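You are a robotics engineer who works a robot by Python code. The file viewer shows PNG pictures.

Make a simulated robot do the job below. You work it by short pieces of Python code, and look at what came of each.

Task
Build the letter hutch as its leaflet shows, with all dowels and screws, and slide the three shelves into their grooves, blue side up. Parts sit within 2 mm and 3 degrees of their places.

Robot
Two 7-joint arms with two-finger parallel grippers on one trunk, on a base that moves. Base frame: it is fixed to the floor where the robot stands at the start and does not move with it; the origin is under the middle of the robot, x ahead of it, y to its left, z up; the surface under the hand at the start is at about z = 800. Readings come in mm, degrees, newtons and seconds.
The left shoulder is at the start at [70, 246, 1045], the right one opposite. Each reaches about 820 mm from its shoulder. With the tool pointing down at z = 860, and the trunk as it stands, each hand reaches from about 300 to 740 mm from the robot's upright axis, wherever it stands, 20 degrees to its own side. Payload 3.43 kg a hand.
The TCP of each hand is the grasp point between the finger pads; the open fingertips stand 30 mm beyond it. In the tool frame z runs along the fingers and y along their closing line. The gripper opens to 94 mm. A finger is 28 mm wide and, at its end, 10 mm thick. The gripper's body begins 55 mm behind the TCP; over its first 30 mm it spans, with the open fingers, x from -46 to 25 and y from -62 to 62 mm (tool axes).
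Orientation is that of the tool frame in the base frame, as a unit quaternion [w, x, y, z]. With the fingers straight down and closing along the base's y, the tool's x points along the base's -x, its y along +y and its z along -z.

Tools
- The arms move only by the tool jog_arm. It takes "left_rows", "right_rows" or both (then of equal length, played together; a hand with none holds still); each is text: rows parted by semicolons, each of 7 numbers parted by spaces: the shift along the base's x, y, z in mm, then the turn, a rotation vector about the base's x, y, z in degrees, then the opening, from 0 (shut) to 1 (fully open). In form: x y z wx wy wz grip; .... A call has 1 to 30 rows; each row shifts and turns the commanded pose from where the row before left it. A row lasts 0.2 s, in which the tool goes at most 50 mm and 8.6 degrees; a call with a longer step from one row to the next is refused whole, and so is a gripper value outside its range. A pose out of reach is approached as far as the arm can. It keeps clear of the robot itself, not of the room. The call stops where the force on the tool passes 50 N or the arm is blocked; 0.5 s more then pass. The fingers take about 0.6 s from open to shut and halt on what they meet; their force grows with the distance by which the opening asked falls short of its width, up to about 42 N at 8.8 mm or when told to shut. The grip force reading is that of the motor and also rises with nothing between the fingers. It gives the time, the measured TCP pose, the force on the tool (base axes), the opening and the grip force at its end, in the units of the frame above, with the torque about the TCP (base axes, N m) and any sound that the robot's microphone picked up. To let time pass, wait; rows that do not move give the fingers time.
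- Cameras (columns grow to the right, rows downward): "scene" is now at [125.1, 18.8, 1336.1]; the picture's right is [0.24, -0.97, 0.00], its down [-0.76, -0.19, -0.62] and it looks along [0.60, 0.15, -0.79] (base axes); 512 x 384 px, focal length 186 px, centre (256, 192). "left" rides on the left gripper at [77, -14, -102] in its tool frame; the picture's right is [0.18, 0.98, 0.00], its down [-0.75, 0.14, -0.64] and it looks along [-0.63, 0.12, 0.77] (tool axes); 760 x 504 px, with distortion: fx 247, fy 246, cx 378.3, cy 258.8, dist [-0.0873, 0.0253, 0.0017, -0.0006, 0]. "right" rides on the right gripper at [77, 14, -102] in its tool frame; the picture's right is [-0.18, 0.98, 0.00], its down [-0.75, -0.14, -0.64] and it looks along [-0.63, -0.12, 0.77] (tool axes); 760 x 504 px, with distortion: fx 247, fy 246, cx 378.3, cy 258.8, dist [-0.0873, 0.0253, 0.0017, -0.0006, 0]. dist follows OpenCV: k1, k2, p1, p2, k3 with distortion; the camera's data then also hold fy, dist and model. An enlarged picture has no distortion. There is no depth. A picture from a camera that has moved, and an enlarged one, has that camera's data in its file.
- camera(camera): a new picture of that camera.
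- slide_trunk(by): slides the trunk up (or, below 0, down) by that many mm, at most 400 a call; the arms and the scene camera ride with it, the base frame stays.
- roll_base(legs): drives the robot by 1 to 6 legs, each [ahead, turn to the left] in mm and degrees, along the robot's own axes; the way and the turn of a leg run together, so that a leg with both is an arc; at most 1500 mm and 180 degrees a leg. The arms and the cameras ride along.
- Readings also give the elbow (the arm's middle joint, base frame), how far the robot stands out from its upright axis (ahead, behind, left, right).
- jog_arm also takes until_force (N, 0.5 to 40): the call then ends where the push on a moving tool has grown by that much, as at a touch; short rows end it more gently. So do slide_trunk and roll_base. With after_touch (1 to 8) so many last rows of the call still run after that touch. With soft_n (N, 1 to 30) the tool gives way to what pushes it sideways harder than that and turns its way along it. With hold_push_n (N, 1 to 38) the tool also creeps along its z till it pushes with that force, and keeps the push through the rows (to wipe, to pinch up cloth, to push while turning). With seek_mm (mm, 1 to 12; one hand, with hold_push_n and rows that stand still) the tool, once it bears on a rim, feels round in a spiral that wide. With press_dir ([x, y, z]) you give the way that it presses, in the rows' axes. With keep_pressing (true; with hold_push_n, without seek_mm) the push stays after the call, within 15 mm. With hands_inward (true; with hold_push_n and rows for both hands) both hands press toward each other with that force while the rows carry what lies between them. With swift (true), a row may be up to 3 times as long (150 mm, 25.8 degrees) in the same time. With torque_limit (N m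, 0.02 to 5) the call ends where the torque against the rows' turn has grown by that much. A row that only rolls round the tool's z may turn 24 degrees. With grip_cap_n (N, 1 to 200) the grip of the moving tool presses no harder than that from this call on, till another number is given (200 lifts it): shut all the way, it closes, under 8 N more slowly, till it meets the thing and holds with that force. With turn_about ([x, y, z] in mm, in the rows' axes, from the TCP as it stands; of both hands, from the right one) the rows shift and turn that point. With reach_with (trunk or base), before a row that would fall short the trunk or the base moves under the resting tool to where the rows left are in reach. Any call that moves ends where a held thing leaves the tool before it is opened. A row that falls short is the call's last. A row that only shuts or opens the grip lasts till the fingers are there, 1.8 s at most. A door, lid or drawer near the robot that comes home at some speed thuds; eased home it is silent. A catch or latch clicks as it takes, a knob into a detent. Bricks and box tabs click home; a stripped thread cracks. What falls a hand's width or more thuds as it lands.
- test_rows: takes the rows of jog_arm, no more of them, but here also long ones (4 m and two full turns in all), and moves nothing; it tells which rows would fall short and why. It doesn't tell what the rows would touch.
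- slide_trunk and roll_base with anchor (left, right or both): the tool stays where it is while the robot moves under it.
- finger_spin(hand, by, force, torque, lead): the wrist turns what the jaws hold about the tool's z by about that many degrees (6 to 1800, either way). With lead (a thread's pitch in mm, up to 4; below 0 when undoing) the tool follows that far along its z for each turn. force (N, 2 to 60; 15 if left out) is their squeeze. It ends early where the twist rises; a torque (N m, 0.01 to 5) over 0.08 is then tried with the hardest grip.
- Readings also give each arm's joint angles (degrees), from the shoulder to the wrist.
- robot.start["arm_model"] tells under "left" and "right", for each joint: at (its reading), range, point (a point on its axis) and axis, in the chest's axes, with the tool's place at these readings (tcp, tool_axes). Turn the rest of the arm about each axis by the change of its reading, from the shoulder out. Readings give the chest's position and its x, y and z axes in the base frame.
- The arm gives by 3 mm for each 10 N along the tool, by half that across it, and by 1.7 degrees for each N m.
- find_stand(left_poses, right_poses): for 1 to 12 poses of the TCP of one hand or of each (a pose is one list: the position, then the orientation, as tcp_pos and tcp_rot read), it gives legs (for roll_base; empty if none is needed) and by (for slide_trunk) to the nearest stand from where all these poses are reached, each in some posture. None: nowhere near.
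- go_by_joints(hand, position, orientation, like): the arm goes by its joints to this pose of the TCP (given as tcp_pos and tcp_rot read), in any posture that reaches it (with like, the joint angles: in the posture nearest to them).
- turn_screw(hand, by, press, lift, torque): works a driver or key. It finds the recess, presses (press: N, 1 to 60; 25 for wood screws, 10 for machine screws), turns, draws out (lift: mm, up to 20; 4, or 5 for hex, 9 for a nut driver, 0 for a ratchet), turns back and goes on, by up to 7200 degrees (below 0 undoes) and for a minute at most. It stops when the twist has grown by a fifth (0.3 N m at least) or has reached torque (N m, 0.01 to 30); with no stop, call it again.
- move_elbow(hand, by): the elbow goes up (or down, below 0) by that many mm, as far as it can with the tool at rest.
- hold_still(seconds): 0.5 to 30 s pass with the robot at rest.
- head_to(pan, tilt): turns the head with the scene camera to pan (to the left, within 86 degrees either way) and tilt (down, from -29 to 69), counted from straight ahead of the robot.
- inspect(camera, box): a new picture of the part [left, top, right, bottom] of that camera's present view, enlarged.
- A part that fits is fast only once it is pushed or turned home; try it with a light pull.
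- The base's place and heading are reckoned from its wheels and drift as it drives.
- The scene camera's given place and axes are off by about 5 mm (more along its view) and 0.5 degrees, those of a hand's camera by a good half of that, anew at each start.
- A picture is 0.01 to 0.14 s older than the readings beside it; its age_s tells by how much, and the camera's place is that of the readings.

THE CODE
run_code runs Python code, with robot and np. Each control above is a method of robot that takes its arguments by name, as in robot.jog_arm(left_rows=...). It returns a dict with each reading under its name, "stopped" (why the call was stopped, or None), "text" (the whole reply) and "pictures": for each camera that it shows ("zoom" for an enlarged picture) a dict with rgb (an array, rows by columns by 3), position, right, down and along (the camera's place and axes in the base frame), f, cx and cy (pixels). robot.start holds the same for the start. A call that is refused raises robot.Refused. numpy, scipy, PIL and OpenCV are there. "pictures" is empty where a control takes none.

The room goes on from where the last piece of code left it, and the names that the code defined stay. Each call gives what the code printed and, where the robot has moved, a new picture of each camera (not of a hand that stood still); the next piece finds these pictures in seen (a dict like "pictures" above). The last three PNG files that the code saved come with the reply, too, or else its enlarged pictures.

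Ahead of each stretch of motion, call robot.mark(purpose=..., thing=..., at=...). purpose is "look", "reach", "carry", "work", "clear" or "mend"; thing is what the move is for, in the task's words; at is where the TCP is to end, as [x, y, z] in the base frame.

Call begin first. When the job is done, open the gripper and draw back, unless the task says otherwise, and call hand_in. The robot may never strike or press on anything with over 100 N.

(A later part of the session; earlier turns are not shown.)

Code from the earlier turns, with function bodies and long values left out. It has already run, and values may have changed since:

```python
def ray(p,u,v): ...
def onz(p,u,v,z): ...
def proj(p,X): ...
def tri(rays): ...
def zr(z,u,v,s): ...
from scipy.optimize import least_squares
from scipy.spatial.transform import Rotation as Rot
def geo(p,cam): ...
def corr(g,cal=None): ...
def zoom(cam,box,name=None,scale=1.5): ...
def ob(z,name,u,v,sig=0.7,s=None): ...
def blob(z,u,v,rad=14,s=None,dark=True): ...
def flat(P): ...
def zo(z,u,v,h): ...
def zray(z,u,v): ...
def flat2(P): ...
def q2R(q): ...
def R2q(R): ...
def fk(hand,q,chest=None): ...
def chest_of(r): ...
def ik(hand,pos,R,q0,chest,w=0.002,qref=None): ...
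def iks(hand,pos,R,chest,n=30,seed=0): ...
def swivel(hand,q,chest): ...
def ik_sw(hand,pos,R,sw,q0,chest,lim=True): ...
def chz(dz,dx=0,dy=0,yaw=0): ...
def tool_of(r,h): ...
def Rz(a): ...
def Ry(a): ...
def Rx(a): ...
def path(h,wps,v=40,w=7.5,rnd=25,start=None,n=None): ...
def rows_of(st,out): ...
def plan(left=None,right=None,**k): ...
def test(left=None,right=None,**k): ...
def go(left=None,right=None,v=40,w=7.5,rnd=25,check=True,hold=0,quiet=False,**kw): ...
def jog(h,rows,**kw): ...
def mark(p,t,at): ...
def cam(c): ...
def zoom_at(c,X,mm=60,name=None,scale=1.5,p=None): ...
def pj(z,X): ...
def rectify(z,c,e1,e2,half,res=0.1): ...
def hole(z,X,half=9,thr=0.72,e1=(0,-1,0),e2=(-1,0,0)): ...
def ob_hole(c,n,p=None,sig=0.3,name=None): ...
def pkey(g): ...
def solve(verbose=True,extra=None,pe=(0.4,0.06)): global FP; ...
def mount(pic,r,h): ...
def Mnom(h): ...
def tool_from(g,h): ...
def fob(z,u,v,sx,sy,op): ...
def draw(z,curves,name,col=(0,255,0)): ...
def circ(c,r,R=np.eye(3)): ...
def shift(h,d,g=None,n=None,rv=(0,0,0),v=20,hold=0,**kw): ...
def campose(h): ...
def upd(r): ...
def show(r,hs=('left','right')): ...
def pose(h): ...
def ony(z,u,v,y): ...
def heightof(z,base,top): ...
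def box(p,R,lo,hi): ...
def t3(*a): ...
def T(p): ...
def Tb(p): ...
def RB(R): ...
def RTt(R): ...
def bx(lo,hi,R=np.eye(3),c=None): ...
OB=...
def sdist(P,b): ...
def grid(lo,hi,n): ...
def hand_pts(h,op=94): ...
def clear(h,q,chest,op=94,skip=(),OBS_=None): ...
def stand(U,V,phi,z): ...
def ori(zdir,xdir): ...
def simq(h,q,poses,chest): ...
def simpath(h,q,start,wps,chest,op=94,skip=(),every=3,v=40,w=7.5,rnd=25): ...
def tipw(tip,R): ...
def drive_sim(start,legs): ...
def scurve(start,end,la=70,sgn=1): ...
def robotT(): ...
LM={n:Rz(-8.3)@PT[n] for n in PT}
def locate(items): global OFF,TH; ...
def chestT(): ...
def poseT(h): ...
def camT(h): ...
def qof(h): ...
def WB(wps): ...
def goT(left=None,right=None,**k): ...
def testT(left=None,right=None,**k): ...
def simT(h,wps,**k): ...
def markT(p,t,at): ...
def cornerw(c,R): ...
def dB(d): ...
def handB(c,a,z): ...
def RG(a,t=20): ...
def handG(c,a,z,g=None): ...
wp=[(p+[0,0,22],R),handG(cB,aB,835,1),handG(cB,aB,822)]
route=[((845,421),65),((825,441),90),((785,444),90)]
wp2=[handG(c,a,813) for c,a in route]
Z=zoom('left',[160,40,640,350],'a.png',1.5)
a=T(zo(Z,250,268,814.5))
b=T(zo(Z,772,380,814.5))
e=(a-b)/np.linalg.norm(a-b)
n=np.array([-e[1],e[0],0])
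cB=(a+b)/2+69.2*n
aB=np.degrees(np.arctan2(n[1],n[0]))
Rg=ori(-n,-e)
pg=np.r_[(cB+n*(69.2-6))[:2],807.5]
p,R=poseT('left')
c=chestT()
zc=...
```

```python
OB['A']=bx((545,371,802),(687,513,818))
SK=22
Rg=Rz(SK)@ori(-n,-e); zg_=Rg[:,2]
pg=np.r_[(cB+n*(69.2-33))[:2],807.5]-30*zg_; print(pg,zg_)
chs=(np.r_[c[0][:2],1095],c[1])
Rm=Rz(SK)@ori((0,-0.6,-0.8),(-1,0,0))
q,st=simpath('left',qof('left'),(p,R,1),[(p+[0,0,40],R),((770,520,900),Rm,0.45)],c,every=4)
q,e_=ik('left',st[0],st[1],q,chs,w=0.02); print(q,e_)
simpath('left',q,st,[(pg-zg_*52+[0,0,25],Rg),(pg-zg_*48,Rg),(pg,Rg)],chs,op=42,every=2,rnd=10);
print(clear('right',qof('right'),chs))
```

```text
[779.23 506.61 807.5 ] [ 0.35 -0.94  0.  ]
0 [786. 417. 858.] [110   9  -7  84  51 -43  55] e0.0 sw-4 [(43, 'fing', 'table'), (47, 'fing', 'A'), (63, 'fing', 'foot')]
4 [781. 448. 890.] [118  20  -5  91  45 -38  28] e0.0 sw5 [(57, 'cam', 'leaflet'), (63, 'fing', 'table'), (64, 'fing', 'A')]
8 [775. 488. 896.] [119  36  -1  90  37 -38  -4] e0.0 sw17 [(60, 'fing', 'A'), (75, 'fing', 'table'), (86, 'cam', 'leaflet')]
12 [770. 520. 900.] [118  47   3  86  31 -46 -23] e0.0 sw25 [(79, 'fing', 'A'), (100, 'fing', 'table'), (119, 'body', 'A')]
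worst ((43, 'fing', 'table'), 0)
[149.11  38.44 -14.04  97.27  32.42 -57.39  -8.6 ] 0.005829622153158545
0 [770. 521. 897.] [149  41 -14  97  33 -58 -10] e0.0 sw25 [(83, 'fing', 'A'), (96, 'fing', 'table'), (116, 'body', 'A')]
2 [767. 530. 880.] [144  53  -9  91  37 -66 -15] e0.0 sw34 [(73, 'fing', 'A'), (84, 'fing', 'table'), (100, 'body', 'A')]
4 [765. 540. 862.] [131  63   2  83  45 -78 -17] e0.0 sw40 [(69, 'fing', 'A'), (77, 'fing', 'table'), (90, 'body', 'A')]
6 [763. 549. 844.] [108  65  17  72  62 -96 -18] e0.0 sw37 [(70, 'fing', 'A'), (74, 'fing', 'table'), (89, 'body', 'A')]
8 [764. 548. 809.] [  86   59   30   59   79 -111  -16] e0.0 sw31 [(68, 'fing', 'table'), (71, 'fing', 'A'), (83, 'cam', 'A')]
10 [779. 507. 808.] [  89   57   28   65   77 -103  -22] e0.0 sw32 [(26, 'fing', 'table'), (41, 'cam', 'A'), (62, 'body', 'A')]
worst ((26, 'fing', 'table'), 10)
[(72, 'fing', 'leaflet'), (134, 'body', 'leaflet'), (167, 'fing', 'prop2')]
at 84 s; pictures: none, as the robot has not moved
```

```python
markT('reach','left side panel',pg)
r=goT(left=[(p+[0,0,42],R),((770,520,902),Rm,0.45)],v=30,rnd=12)
r=upd(robot.slide_trunk(by=-160,anchor='left')); show(r)
r=goT(left=[(pg-zg_*52+[0,0,25],Rg),(pg-zg_*46,Rg)],v=25,rnd=10,hold=1)
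Z=zoom('left',[160,100,640,400],None,1.5)
p,R=camT('left'); print(p-(pg-zg_*46))
draw(Z,[Tb_ for Tb_ in [np.array([Tb(x) for x in seg]) for seg in box(np.r_[cB[:2],807.5],Rz(aB),(-69.2,-70,-7.5),(69.2,70,7.5))]],'a.png')
```

```text
t 87.7 stopped: None
  left [688.9 633.6 898.4] z [0.302, -0.522, -0.798] y [-0.396, 0.692, -0.603] F [-0.6, 0.6, 0.4]  T [0.01, 0.01, -0.03] open 42.7 gf 0.1 q [118, 47, 3, 85, 31, -46, -24] elb [440, 672, 1318]
   {'stops so far': '1, the hardest at 86 N'}
t 90.6 stopped: None
  left [688.4 634.6 899.1] z [0.302, -0.522, -0.798] y [-0.396, 0.692, -0.603] F [-0.2, -0.1, 0.4]  T [0.01, 0.0, -0.02] open 42.7 gf 0.0 q [150, 40, -14, 97, 31, -57, -8] elb [394, 642, 1268]
  right [ 675.5  -19.  1147.9] z [0.004, -0.003, -1.0] y [0.352, 0.936, -0.001] F [0.5, 0.1, 0.2]  T [-0.02, 0.01, -0.02] open 94.3 gf 0.1 q [155, 61, 60, 114, 79, 132, -149] elb [490, -279, 1235]
   {'stops so far': '1, the hardest at 86 N'}
t 93.1 stopped: None
  left [679.8 661.5 806.6] z [0.476, -0.88, 0.007] y [0.0, -0.007, -1.0] F [-0.8, 0.7, -0.6]  T [0.02, 0.01, -0.02] open 42.7 gf 0.0 q [84, 60, 33, 58, 77, -112, -14] elb [406, 694, 1051]
   {'stops so far': '1, the hardest at 86 N'}
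[ 0.5   0.87 -1.62]
at 93 s; pictures: scene, right, left, a.png
```

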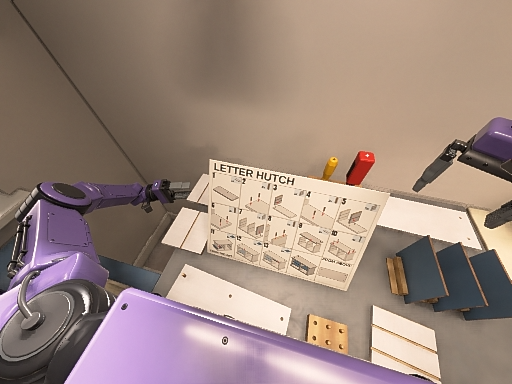

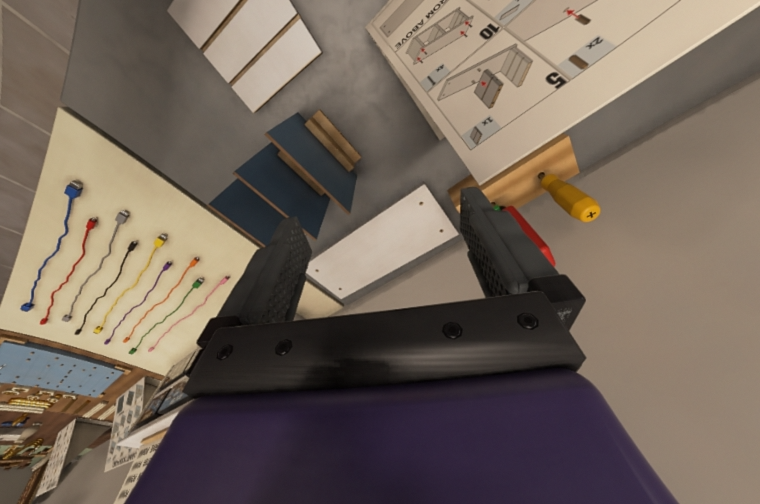

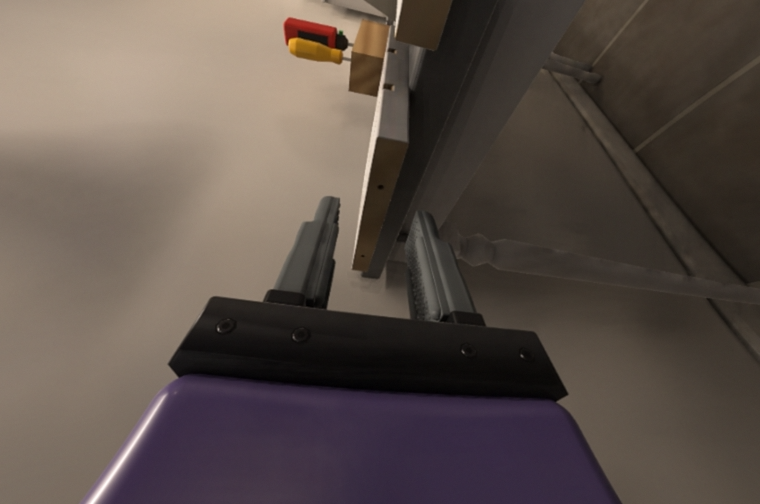

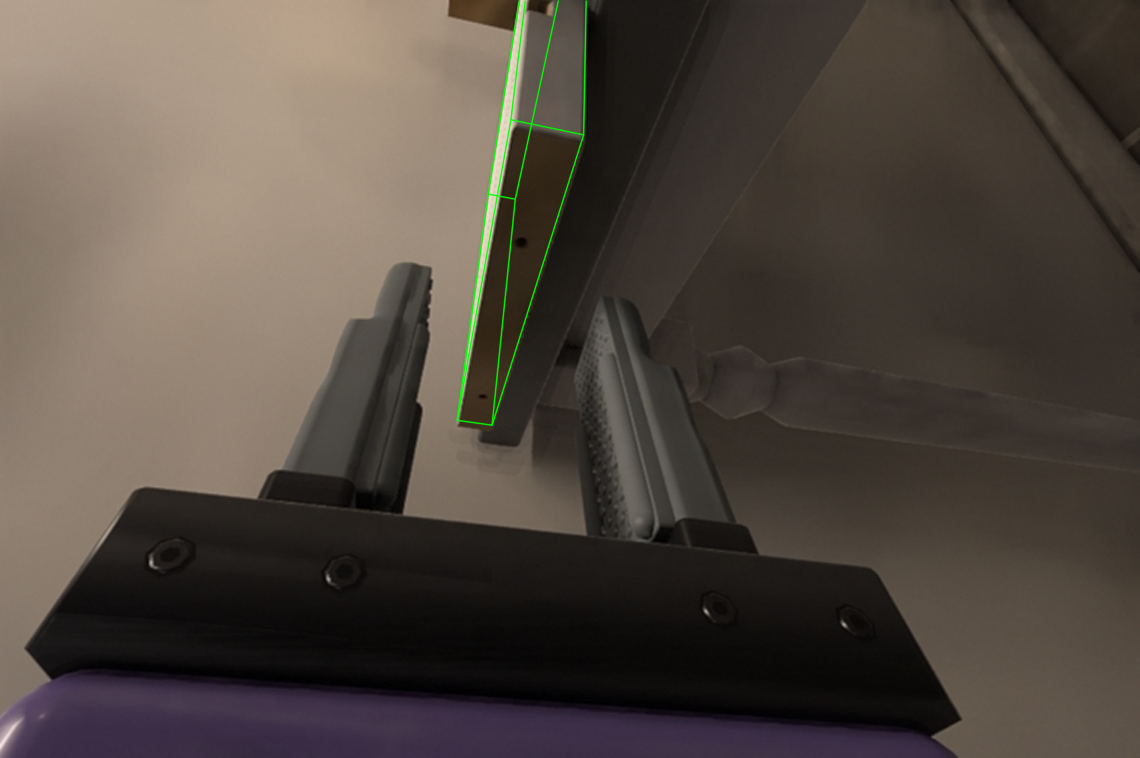

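```python
r=shift('left',dB(zg_*46+[-0.5,-0.5,1.4]),v=12,hold=1)
r=jog('left','0 0 0 0 0 0 0;0 0 0 0 0 0 0')
print(camT('left')[0]-pg)
Z=zoom('left',[260,0,500,300],'a.png',1.5)
```

```text
t 94.4 stopped: None
  left [700.7 620.7 808.7] z [0.476, -0.88, 0.003] y [-0.003, -0.005, -1.0] F [-0.1, 0.7, -0.4]  T [-0.01, 0.01, 0.0] open 42.7 gf 0.1 q [88, 58, 32, 65, 74, -102, -21] elb [416, 695, 1064]
   {'stops so far': '1, the hardest at 86 N'}
t 95.2 stopped: None
  left [700.9 620.7 808.4] z [0.476, -0.88, 0.003] y [-0.003, -0.005, -1.0] F [0.3, 0.0, 1.1] [-0.13, 0.14, 0.39] T [0.06, -0.03, 0.04] open 18.9 gf 41.8 q [88, 58, 32, 65, 74, -102, -21] elb [416, 695, 1064]
   {'stops so far': '1, the hardest at 86 N'}
[-0.5  -1.08  0.04]
at 95 s; pictures: scene, left, a.png
```

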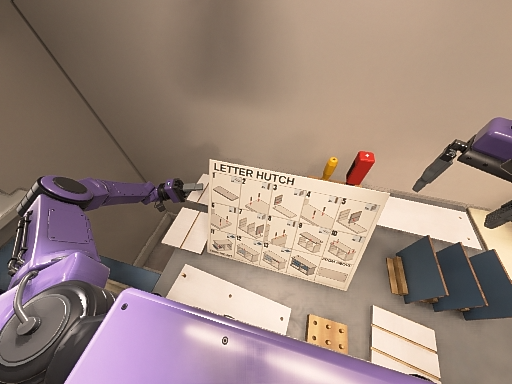

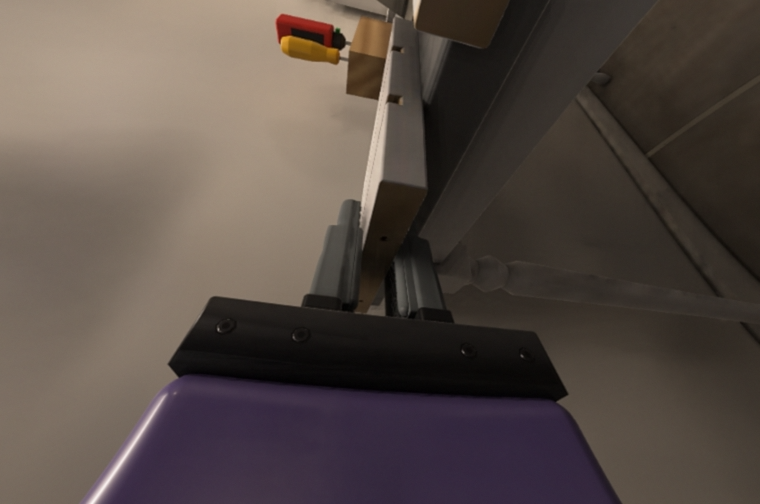

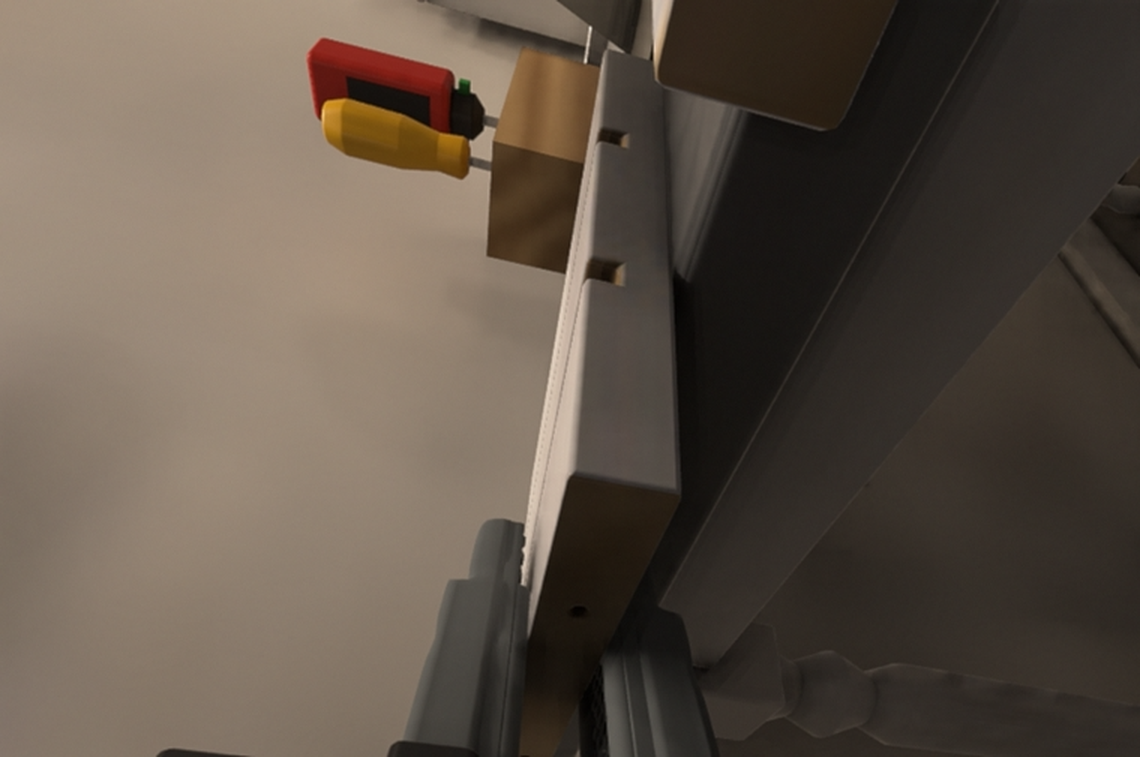

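```python
p,R=poseT('left')
RPB=Rz(aB)   # panel frame: x = towards its top edge, z = grooved face
GB=(R.T@(np.r_[cB[:2],807.5]-p),R.T@RPB); print(GB)
def upright(yaw,face):  # panel x up, grooved face (z) along face
    z=Rz(yaw)@np.array([0,face,0.]); x=np.array([0,0,1.]); return np.stack([x,np.cross(z,x),z],1)
def handfor(G,c,RP): R=RP@G[1].T; return (np.array(c,float)-R@G[0],R)
pu,Ru=handfor(GB,(725,490,925),upright(-5.4,-1)); print(pu,Ru)
wp=[(p+[0,4,18],R),(pu,Ru)]
q,st=simT('left',wp,op=19,rnd=10)
chs=stand(0,130,1,1205)
q,e_=ik('left',st[0]-[279,0,0],st[1],q,chs,w=0.02); print(q,e_)
simpath('left',q,(st[0]-[279,0,0],st[1],0),[handfor(GB,(435,397,925),upright(-5.4,-1)),handfor(GB,(435,397,886),upright(-5.4,-1))],chs,op=19);
```

```text
(array([12.41,  0.39, 63.02]), array([[-0.37,  0.93,  0.  ],
       [-0.  ,  0.  , -1.  ],
       [-0.93, -0.37,  0.  ]]))
[713.14 490.91 988.12] [[-0.92  0.09  0.37]
 [ 0.08  1.   -0.04]
 [-0.37 -0.   -0.93]]
0 [778. 508. 820.] [  91   60   30   67   73 -101  -20] e0.0 sw37 [(28, 'fing', 'table'), (43, 'cam', 'A'), (62, 'body', 'A')]
3 [763. 505. 863.] [130  65   4  88  46 -74 -29] e0.0 sw43 [(49, 'fing', 'table'), (63, 'body', 'A'), (65, 'fing', 'A')]
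6 [747. 501. 904.] [157  49 -18 105  37 -55 -36] e0.0 sw34 [(79, 'fing', 'A'), (86, 'fing', 'table'), (95, 'body', 'A')]
9 [731. 496. 944.] [168  29 -22 118  31 -41 -37] e0.0 sw21 [(101, 'body', 'leaflet'), (111, 'fing', 'A'), (129, 'fing', 'table')]
12 [715. 491. 984.] [170  -2 -24 127  47 -37 -49] e0.0 sw-6 [(74, 'body', 'leaflet'), (102, 'wrist', 'leaflet'), (112, 'fing', 'leaflet')]
13 [713. 491. 988.] [170  -7 -24 128  50 -37 -51] e0.0 sw-10 [(70, 'body', 'leaflet'), (98, 'wrist', 'leaflet'), (109, 'fing', 'leaflet')]
worst ((28, 'fing', 'table'), 0)
[157.57  13.37 -17.83 129.09  43.64  -9.57 -66.23] 0.016162114630919735
0 [433. 479. 988.] [158  12 -16 130  44  -8 -66] e0.0 sw5 [(144, 'fing', 'base'), (174, 'fing', 'table'), (175, 'fing', 'tray')]
3 [423. 398. 961.] [153  12  -2 135  44   7 -63] e0.0 sw10 [(113, 'fing', 'base'), (147, 'fing', 'table'), (167, 'body', 'base')]
4 [423. 398. 949.] [150  15  -1 134  42  10 -64] e0.0 sw13 [(100, 'fing', 'base'), (134, 'fing', 'table'), (155, 'body', 'base')]
worst ((100, 'fing', 'base'), 4)
at 95 s; pictures: none, as the robot has not moved
```

```python
markT('carry','left side panel',handfor(GB,(435,397,886),upright(-5.4,-1))[0])
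r=goT(left=[(p+[0,5,15],R)],v=15)
r=upd(robot.slide_trunk(by=110)); show(r)
pu,Ru=handfor(GB,(725,480,925),upright(-4.4,-1))
q,st=simT('left',[(pu,Ru)],op=19)
r=goT(left=[(pu,Ru)],v=30,w=7)
r=upd(robot.roll_base(legs=[[-280,0]])); show(r); print(robotT())
```

```text
t 96.2 stopped: None
  left [701.  624.9 821.3] z [0.475, -0.88, 0.001] y [-0.006, -0.004, -1.0] F [0.0, 0.0, -2.5]  T [0.12, 0.05, -0.02] open 19.0 gf 42.2 q [91, 60, 30, 67, 72, -101, -20] elb [407, 696, 1074]
   {'stops so far': '1, the hardest at 86 N'}
t 98.2 stopped: None
  left [702.2 625.8 931.6] z [0.475, -0.88, 0.001] y [-0.006, -0.004, -1.0] F [-0.4, -0.6, -1.9]  T [0.11, 0.05, 0.02] open 19.0 gf 42.3 q [92, 59, 29, 67, 74, -102, -20] elb [409, 694, 1186]
  right [ 676.7  -18.2 1255.3] z [0.004, -0.003, -1.0] y [0.352, 0.936, -0.001] F [-0.2, 0.2, 0.0]  T [-0.04, -0.01, 0.0] open 94.3 gf 0.0 q [155, 61, 59, 114, 79, 132, -149] elb [487, -276, 1349]
   {'stops so far': '1, the hardest at 86 N'}
0 [778. 510. 933.] [ 94  60  27  68  71 -99 -22] e0.0 sw36 [(84, 'body', 'A'), (111, 'fing', 'table'), (112, 'body', 'table')]
3 [763. 503. 946.] [125  61   4  87  50 -73 -35] e0.0 sw37 [(108, 'body', 'A'), (121, 'fing', 'A'), (122, 'fing', 'table')]
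6 [746. 496. 960.] [146  50 -14 103  41 -50 -46] e0.0 sw30 [(125, 'body', 'leaflet'), (126, 'fing', 'A'), (132, 'fing', 'leaflet')]
9 [730. 489. 973.] [155  34 -19 118  35 -28 -53] e0.0 sw21 [(92, 'body', 'leaflet'), (117, 'fing', 'leaflet'), (131, 'cam', 'leaflet')]
12 [715. 481. 987.] [158  16 -16 129  33  -9 -55] e0.0 sw8 [(64, 'body', 'leaflet'), (93, 'wrist', 'leaflet'), (102, 'fing', 'leaflet')]
13 [713. 481. 988.] [158  14 -16 130  33  -7 -55] e0.0 sw6 [(60, 'body', 'leaflet'), (88, 'wrist', 'leaflet'), (99, 'fing', 'leaflet')]
worst ((60, 'body', 'leaflet'), 13)
t 101.9 stopped: None
  left [639.4 585.8 988.9] z [0.371, 0.016, -0.928] y [-0.066, 0.998, -0.009] F [-0.5, -0.1, -2.0]  T [-0.01, 0.02, 0.01] open 19.0 gf 42.2 q [159, 15, -16, 130, 24, -7, -47] elb [401, 532, 1451]
   {'stops so far': '1, the hardest at 86 N'}
t 104.0 stopped: None
  left [355.2 539.2 987.7] z [0.369, 0.024, -0.929] y [-0.065, 0.998, -0.0] F [0.0, -0.5, -2.1]  T [-0.01, 0.01, -0.02] open 19.0 gf 41.9 q [158, 14, -15, 130, 24, -7, -47] elb [114, 485, 1453]
  right [ 392.2  -66.7 1256.4] z [0.002, -0.002, -1.0] y [0.352, 0.936, -0.002] F [1.1, 0.3, -0.3]  T [0.01, 0.06, 0.01] open 94.3 gf 0.0 q [155, 61, 59, 114, 79, 132, -149] elb [202, -326, 1345]
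   {'stops so far': '1, the hardest at 86 N'}
[-11.89 122.29   1.13]
at 104 s; pictures: scene, right, left
```

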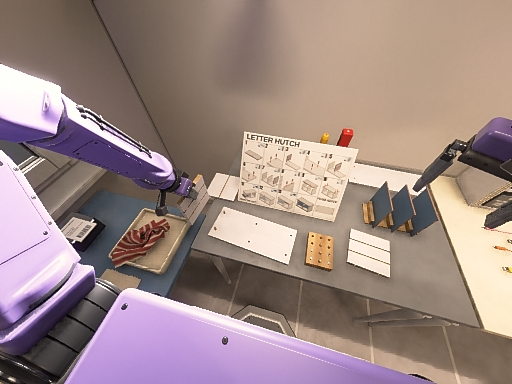

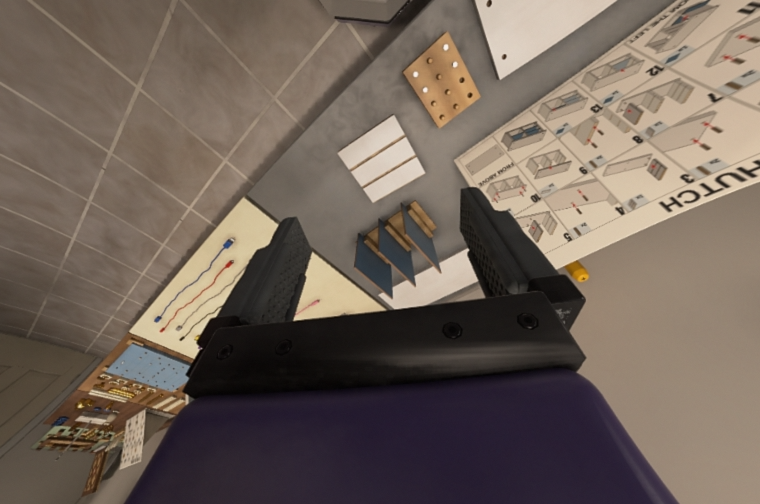

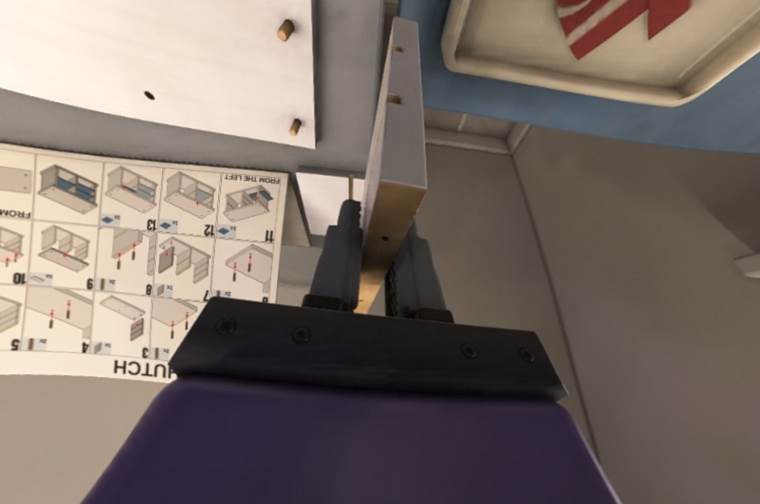

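```python
N1=zoom('left',[345,0,472,84],'a.png',1.5)
N2=zoom('left',[335,165,462,320],'b.png',1.5)
N3=zoom('left',[130,0,345,160],'c.png',1.5)
```

```text
at 104 s; pictures: a.png, b.png, c.png
```

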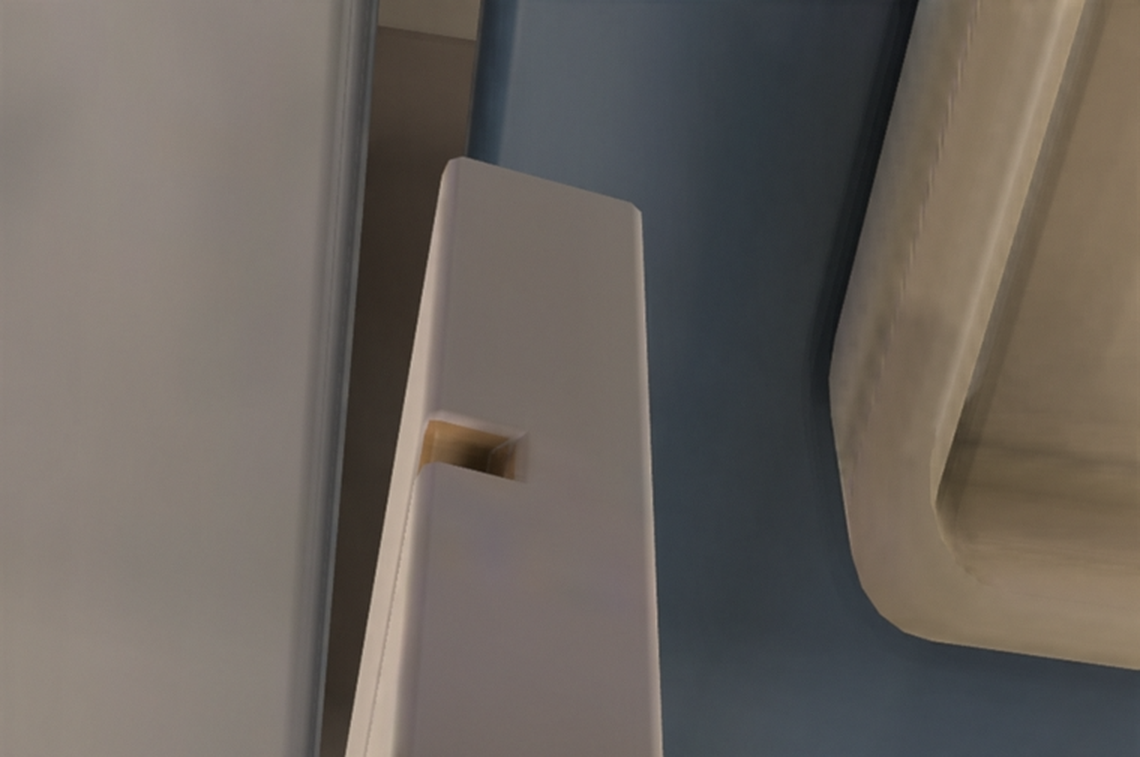

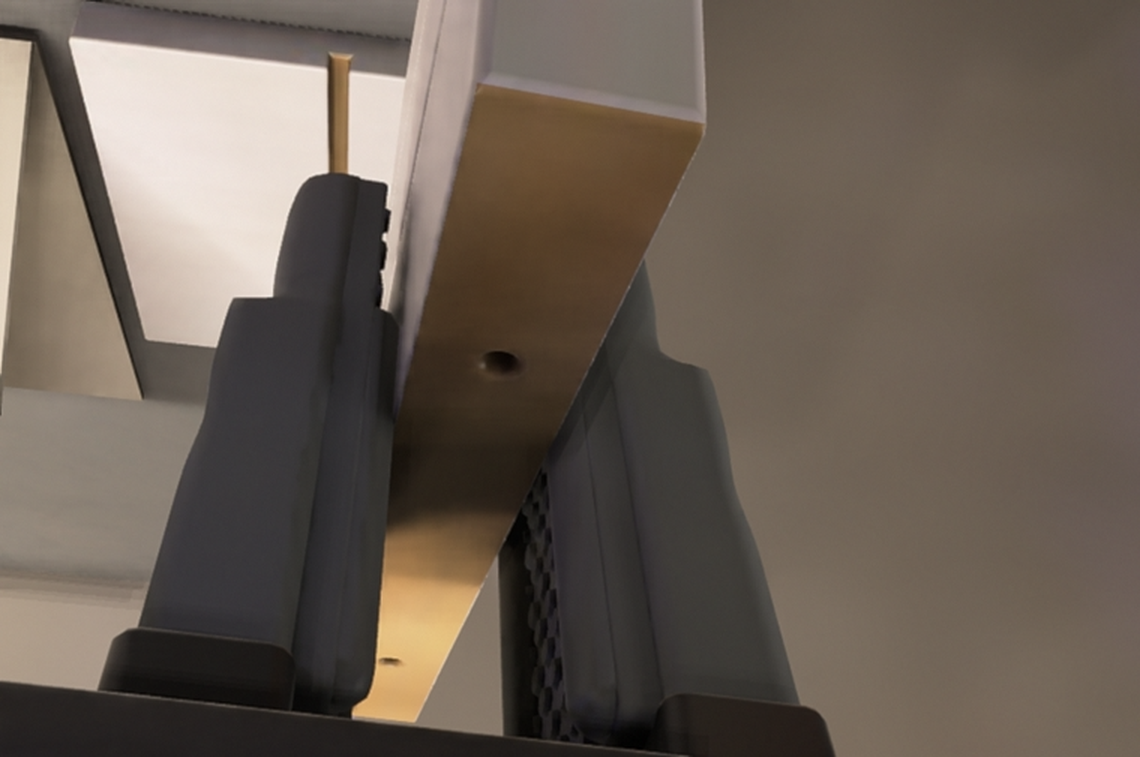

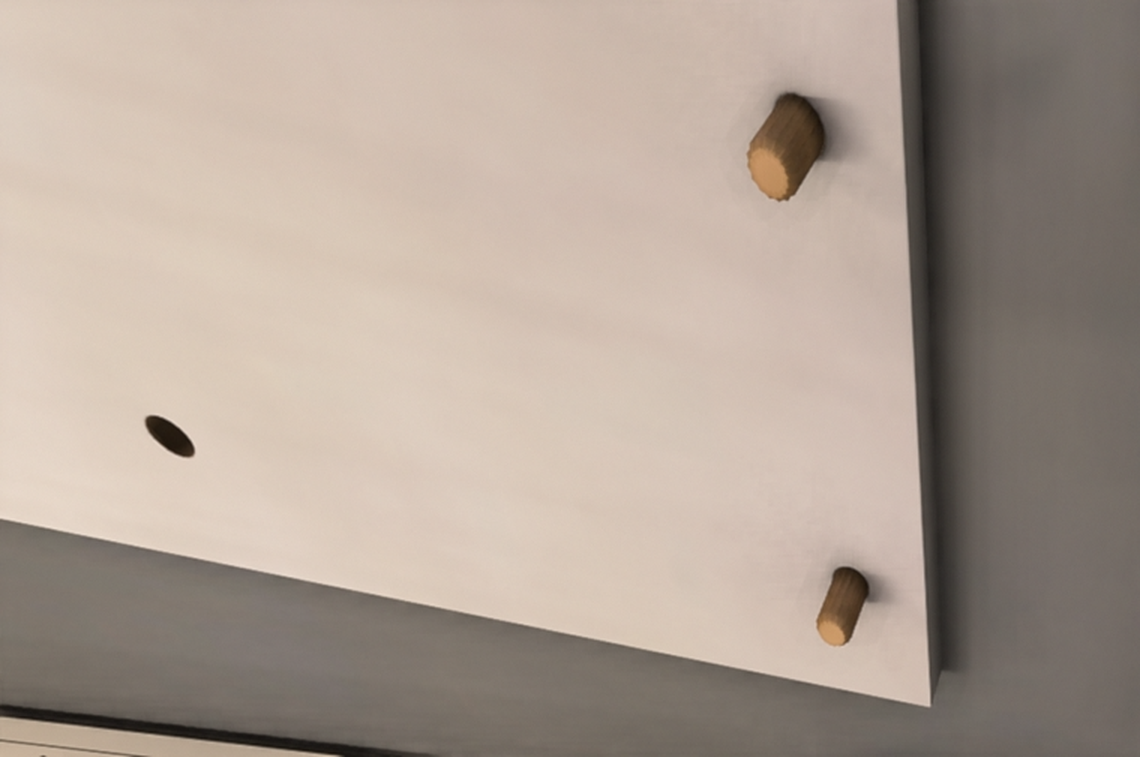

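```python
N4=zoom('scene',[160,170,245,240],'a.png',2)
N5=zoom('scene',[280,205,400,295],'b.png',2)
```

```text
at 104 s; pictures: a.png, b.png
```

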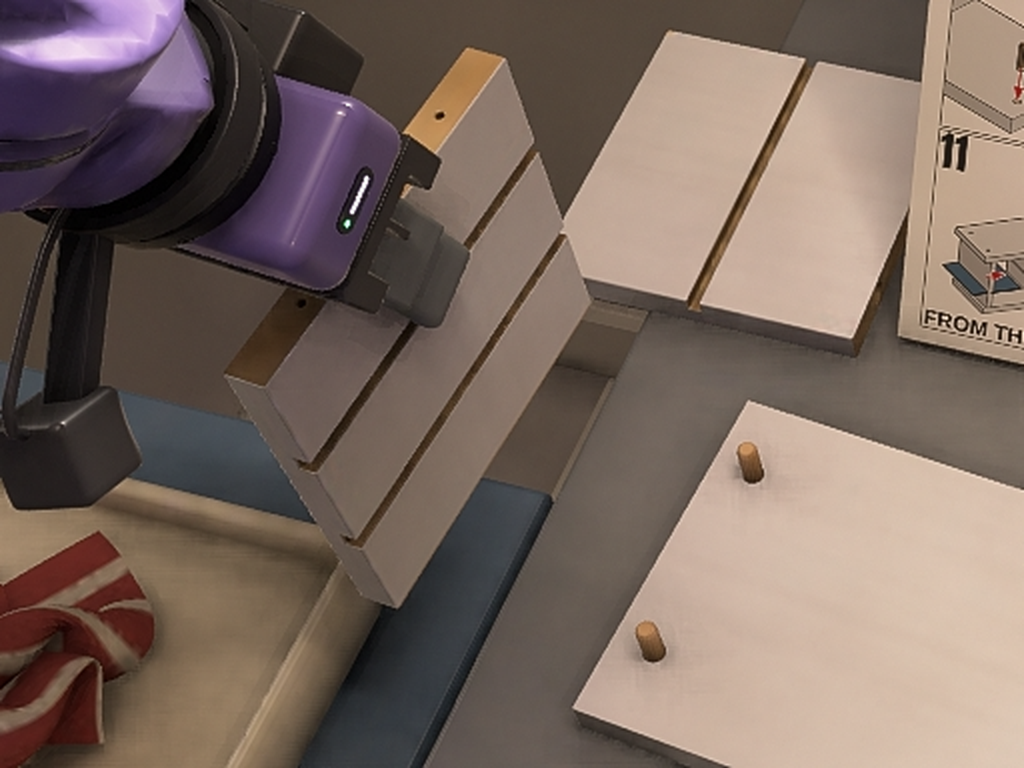

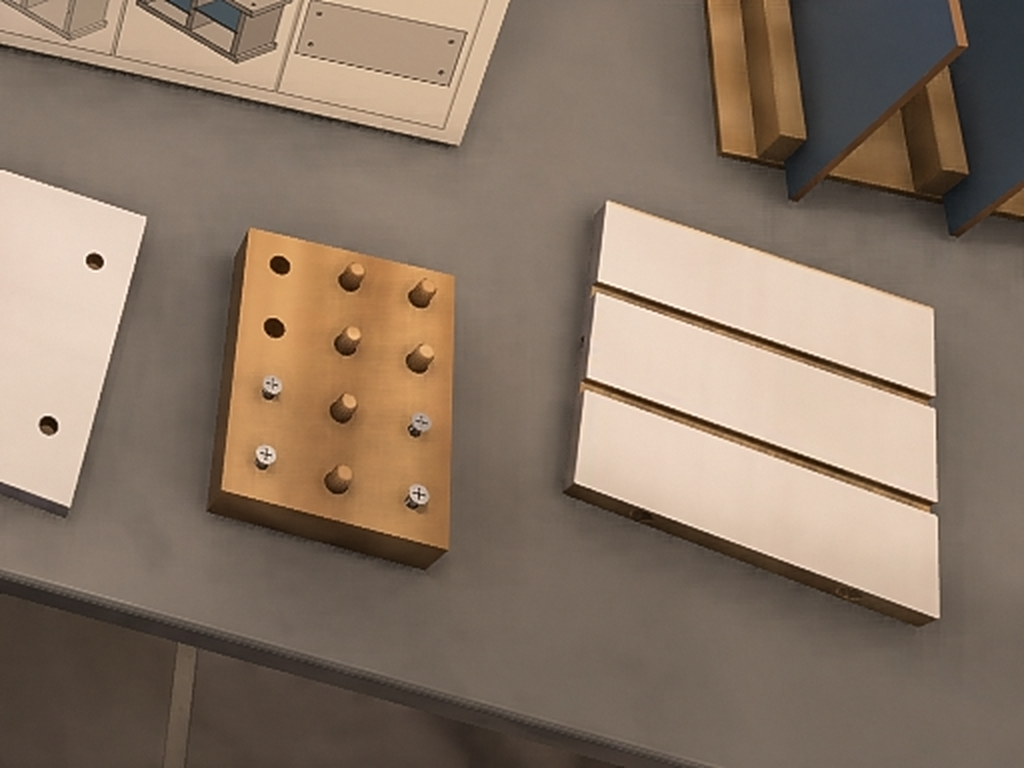

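```python
locate([(N5,607,201,LM['dv_BL']),(N5,934,308,LM['dv_BR']),(N5,574,484,LM['dv_FL']),(N5,940,618,LM['dv_FR']),(N5,249,228,LM['kBL']),(N5,455,275,LM['kBR']),(N5,460,145,LM['lfBR']),(N5,265,455,LM['s0L']),(N5,418,495,LM['s0R'])])
print(robotT())
def pnp(items,c0,R0,free=(0,1,2,3,4,5),other=None,sig=0.5,prior=None,verbose=True):
    """items: (zoom,u,v,model point); pose in table frame. Cameras named in other get a free shift."""
    other=list(other or []); free=list(free)
    gs=[corr(geo(z,z['cam'])) for z,*_ in items]
    def P(x):
        d=np.zeros(6); d[free]=x[:len(free)]; return np.array(c0,float)+d[:3],Rot.from_rotvec(np.radians(d[3:])).as_matrix()@R0,d
    def f(x):
        c,R,d=P(x); r=[]
        for (z,u,v,X),g in zip(items,gs):
            W=c+R@np.array(X,float)
            if z['cam'] in other: i=len(free)+3*other.index(z['cam']); W=W+x[i:i+3]
            W=Tb(W); dist=np.linalg.norm(W-g['position'])
            r+=list((proj(g,W)[0]*z['s']-[u,v])/np.hypot(1.0,0.15*g['f']*z['s']/dist))
        r+=list(x[len(free):]/3)
        if prior is not None: r+=list((d/np.array(prior,float))[free])
        return np.array(r)
    s=least_squares(f,np.zeros(len(free)+3*len(other)),loss='soft_l1',f_scale=2)
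    c,R,d=P(s.x); sd=np.sqrt(np.diag(np.linalg.inv(s.jac.T@s.jac)))
    if verbose: print('pnp',c,'d',d,'sd',sd[:len(free)],'other',s.x[len(free):],'\n  res',s.fun[:2*len(items)].round(1).tolist())
    return c,R,s.cost
p,R=camT('left'); c0=p+R@GB[0]; R0=R@GB[1]
for hh,dd in((69.2,70),(69.5,70),(70,70),(69.5,69.6)):
    it=[(N1,449,153,(-hh,dd,7.5)),(N1,641,205,(-hh,dd,-7.5)),(N2,476,80,(hh,dd,7.5)),(N2,707,121,(hh,dd,-7.5)),(N2,499,363,(hh,40,0)),(N2,389,661,(hh,-40,0)),
    (N4,468,47,(hh,-dd,-7.5)),(N4,503,56,(hh,-dd,7.5)),(N4,440,115,(hh,-40,0)),(N4,301,302,(hh,40,0)),(N4,225,375,(hh,dd,-7.5)),(N4,266,387,(hh,dd,7.5)),(N4,396,609,(-hh,dd,7.5)),(N4,591,300,(-hh,-dd,7.5))]
    c1,R1_,cost=pnp(it,c0,R0,other=['scene']); print(hh,dd,cost)
itb=[(N3,770,174,(-40,144.6,18)),(N3,833,631,(40,144.6,18)),(N3,170,436,(40,0,0)),(N3,931,707,(70,162,0)),(N3,798,127,(-40,144.6,0)),(N3,850,584,(40,144.6,0))]
cb,Rb,_=pnp(itb,(422,250,816),Rz(-5.4),free=(0,1,2,5))
itb2=[(N4,645,630,(-40,144.6,18)),(N4,747,450,(40,144.6,18)),(N4,749,401,(70,162,0)),(N4,573,708,(-70,162,0)),(N5,94,261,(40,-144.6,0)),(N5,48,425,(-40,-144.6,0)),(N5,147,217,(70,-162,0)),(N5,71,508,(-70,-162,0))]
pnp(itb2,(422,250,816),Rz(-5.4),free=(0,1,2,5));
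```

```text
TH 8.192445671500968 OFF [-2.22  6.34  0.  ] res [[-0.3, 0.0], [0.6, -0.3], [-1.0, -0.4], [0.7, -0.4], [-0.5, -0.4], [0.2, -0.4], [-0.4, -0.1], [0.3, 1.2], [0.4, 0.8]]
[ -6.38 123.93   1.11]
pnp [440.16 475.33 926.67] d [-1.82 -0.34  2.75 -0.11  0.04  0.21] sd [0.12 0.15 0.2  0.08 0.06 0.11] other [ 0.58  1.4  -0.27] 
  res [-2.8, -0.4, 2.6, 1.0, -2.3, -0.8, 1.7, 0.1, -0.6, -0.1, 1.3, 0.1, -0.7, -0.9, 3.4, 1.0, -0.1, 0.2, 0.5, 0.4, -2.2, -1.9, -0.0, 0.1, 0.6, -0.3, -0.3, 1.6]
69.2 70 20.63062569414466
pnp [440.29 475.35 926.34] d [-1.69 -0.33  2.42 -0.08 -0.    0.19] sd [0.12 0.14 0.21 0.08 0.06 0.11] other [ 0.8   1.74 -0.66] 
  res [-2.4, -0.4, 2.6, 1.0, -2.2, -0.8, 1.5, 0.1, -0.6, -0.2, 1.1, 0.2, -0.8, -0.9, 3.2, 0.9, -0.2, 0.2, 0.4, 0.3, -2.2, -2.0, -0.1, -0.0, 0.9, -0.1, -0.3, 2.1]
69.5 70 20.55619463701343
pnp [440.5  475.36 925.77] d [-1.47 -0.31  1.86 -0.06 -0.07  0.16] sd [0.12 0.13 0.21 0.08 0.06 0.11] other [ 1.16  2.31 -1.34] 
  res [-1.8, -0.3, 2.5, 1.0, -2.2, -0.8, 1.4, 0.1, -0.7, -0.3, 0.9, 0.3, -1.0, -0.9, 2.9, 1.0, -0.5, 0.1, 0.4, 0.1, -2.1, -2.3, -0.1, -0.3, 1.5, 0.2, -0.1, 2.9]
70 70 21.271590173101494
pnp [439.79 475.34 926.57] d [-2.19 -0.34  2.65 -0.06 -0.04  0.17] sd [0.13 0.14 0.22 0.08 0.06 0.11] other [0.32 0.79 0.67] 
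  res [-2.2, -0.4, 2.8, 1.1, -2.5, -0.6, 1.5, 0.4, -0.4, -0.9, 0.8, 0.5, -1.2, -0.6, 2.9, 1.3, -0.1, -0.1, 0.1, 0.6, -2.1, -2.4, 0.2, -0.4, 1.4, -0.2, -0.3, 2.9]
69.5 69.6 23.330224684307442
pnp [420.89 247.93 815.66] d [-1.11 -2.07 -0.34  0.    0.    0.05] sd [0.21 0.19 0.38 0.07] other [] 
  res [0.4, -1.5, -0.4, -0.2, -0.4, 0.9, -0.6, -0.0, 0.4, 1.4, 0.3, -0.6]
pnp [421.4  249.21 815.4 ] d [-0.6  -0.79 -0.6   0.    0.   -0.05] sd [0.33 0.2  0.68 0.06] other [] 
  res [0.9, -0.4, 0.1, 0.4, -0.4, -0.2, -0.9, 0.4, 0.6, 0.4, 0.5, 0.0, 0.0, 0.1, -0.8, -0.6]
at 104 s; pictures: none, as the robot has not moved
```

```python
for hh,dd in((69.2,70),(69.5,70),(70,70)):
    it=[(N1,449,153,(-hh,dd,8)),(N1,641,205,(-hh,dd,-8)),(N2,476,80,(hh,dd,8)),(N2,707,121,(hh,dd,-8)),(N2,499,363,(hh,40,0)),(N2,389,661,(hh,-40,0)),
    (N4,468,47,(hh,-dd,-8)),(N4,503,56,(hh,-dd,8)),(N4,440,115,(hh,-40,0)),(N4,301,302,(hh,40,0)),(N4,225,375,(hh,dd,-8)),(N4,266,387,(hh,dd,8)),(N4,396,609,(-hh,dd,8)),(N4,591,300,(-hh,-dd,8))]
    c1,R1_,cost=pnp(it,c0,R0,other=['scene']); print(hh,dd,cost)
    if hh==69.5: GB=(R.T@(c1-p),R.T@R1_)
HH=69.5
yb=np.degrees(np.arctan2(Rb[1,0],Rb[0,0]))
tgt=cb+Rb@[0,144.6,HH]
markT('carry','left side panel',handfor(GB,tgt,upright(yb,-1))[0])
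r=goT(left=[handfor(GB,tgt+[0,10,40],upright(yb,-1)),handfor(GB,tgt+[0,0,26],upright(yb,-1))],v=20,rnd=10,hold=2)
p,R=camT('left'); print(p+R@GB[0]-tgt, Rot.from_matrix(R@GB[1]@upright(yb,-1).T).as_rotvec(degrees=True))
M1=zoom('left',[130,0,480,200],'a.png',1.5)
M2=zoom('scene',[190,190,275,254],'b.png',2)
```

```text
pnp [440.21 475.38 926.6 ] d [-1.77 -0.29  2.68 -0.03  0.06  0.2 ] sd [0.15 0.21 0.21 0.14 0.07 0.13] other [ 0.63  1.67 -0.35] 
  res [-5.6, -1.1, 7.4, 2.5, -5.7, -1.3, 4.4, 0.8, -0.8, -0.2, 1.1, -0.2, -2.2, -1.2, 4.3, 1.3, -0.4, 0.1, 0.2, 0.2, -3.9, -2.6, 1.0, 0.3, 1.0, -0.2, 0.0, 1.9]
69.2 70 56.7742150428365
pnp [440.33 475.43 926.26] d [-1.65 -0.24  2.35  0.01  0.01  0.19] sd [0.14 0.2  0.21 0.13 0.07 0.13] other [ 0.83  1.96 -0.7 ] 
  res [-4.6, -1.1, 8.0, 2.5, -5.6, -1.4, 4.3, 0.8, -0.8, -0.3, 1.0, -0.2, -2.3, -1.2, 4.2, 1.3, -0.5, 0.1, 0.2, 0.1, -3.8, -2.7, 1.0, 0.2, 1.2, 0.0, 0.0, 2.3]
69.5 70 56.78954703427991
pnp [440.54 475.49 925.7 ] d [-1.44 -0.18  1.79  0.07 -0.06  0.17] sd [0.14 0.18 0.21 0.12 0.07 0.13] other [ 1.17  2.48 -1.33] 
  res [-3.5, -1.0, 8.4, 2.5, -5.6, -1.4, 4.1, 0.8, -0.9, -0.4, 0.8, -0.0, -2.5, -1.3, 3.9, 1.3, -0.7, 0.1, 0.2, -0.0, -3.7, -2.9, 1.0, 0.0, 1.7, 0.3, 0.0, 3.1]
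70 70 57.40425486684563
t 106.0 stopped: None
  left [358.2 453.6 972.8] z [0.373, 0.009, -0.928] y [-0.047, 0.999, -0.009] F [-0.6, 0.2, -2.2] [-0.1, -0.15, -1.97] T [-0.01, 0.05, -0.01] open 19.0 gf 42.0 q [155, 7, -2, 135, 27, 2, -41] elb [141, 447, 1452]
   {'stops so far': '1, the hardest at 86 N'}
[-2.85  0.68 27.58] [-0.18  0.06 -0.07]
at 106 s; pictures: scene, left, a.png, b.png
```

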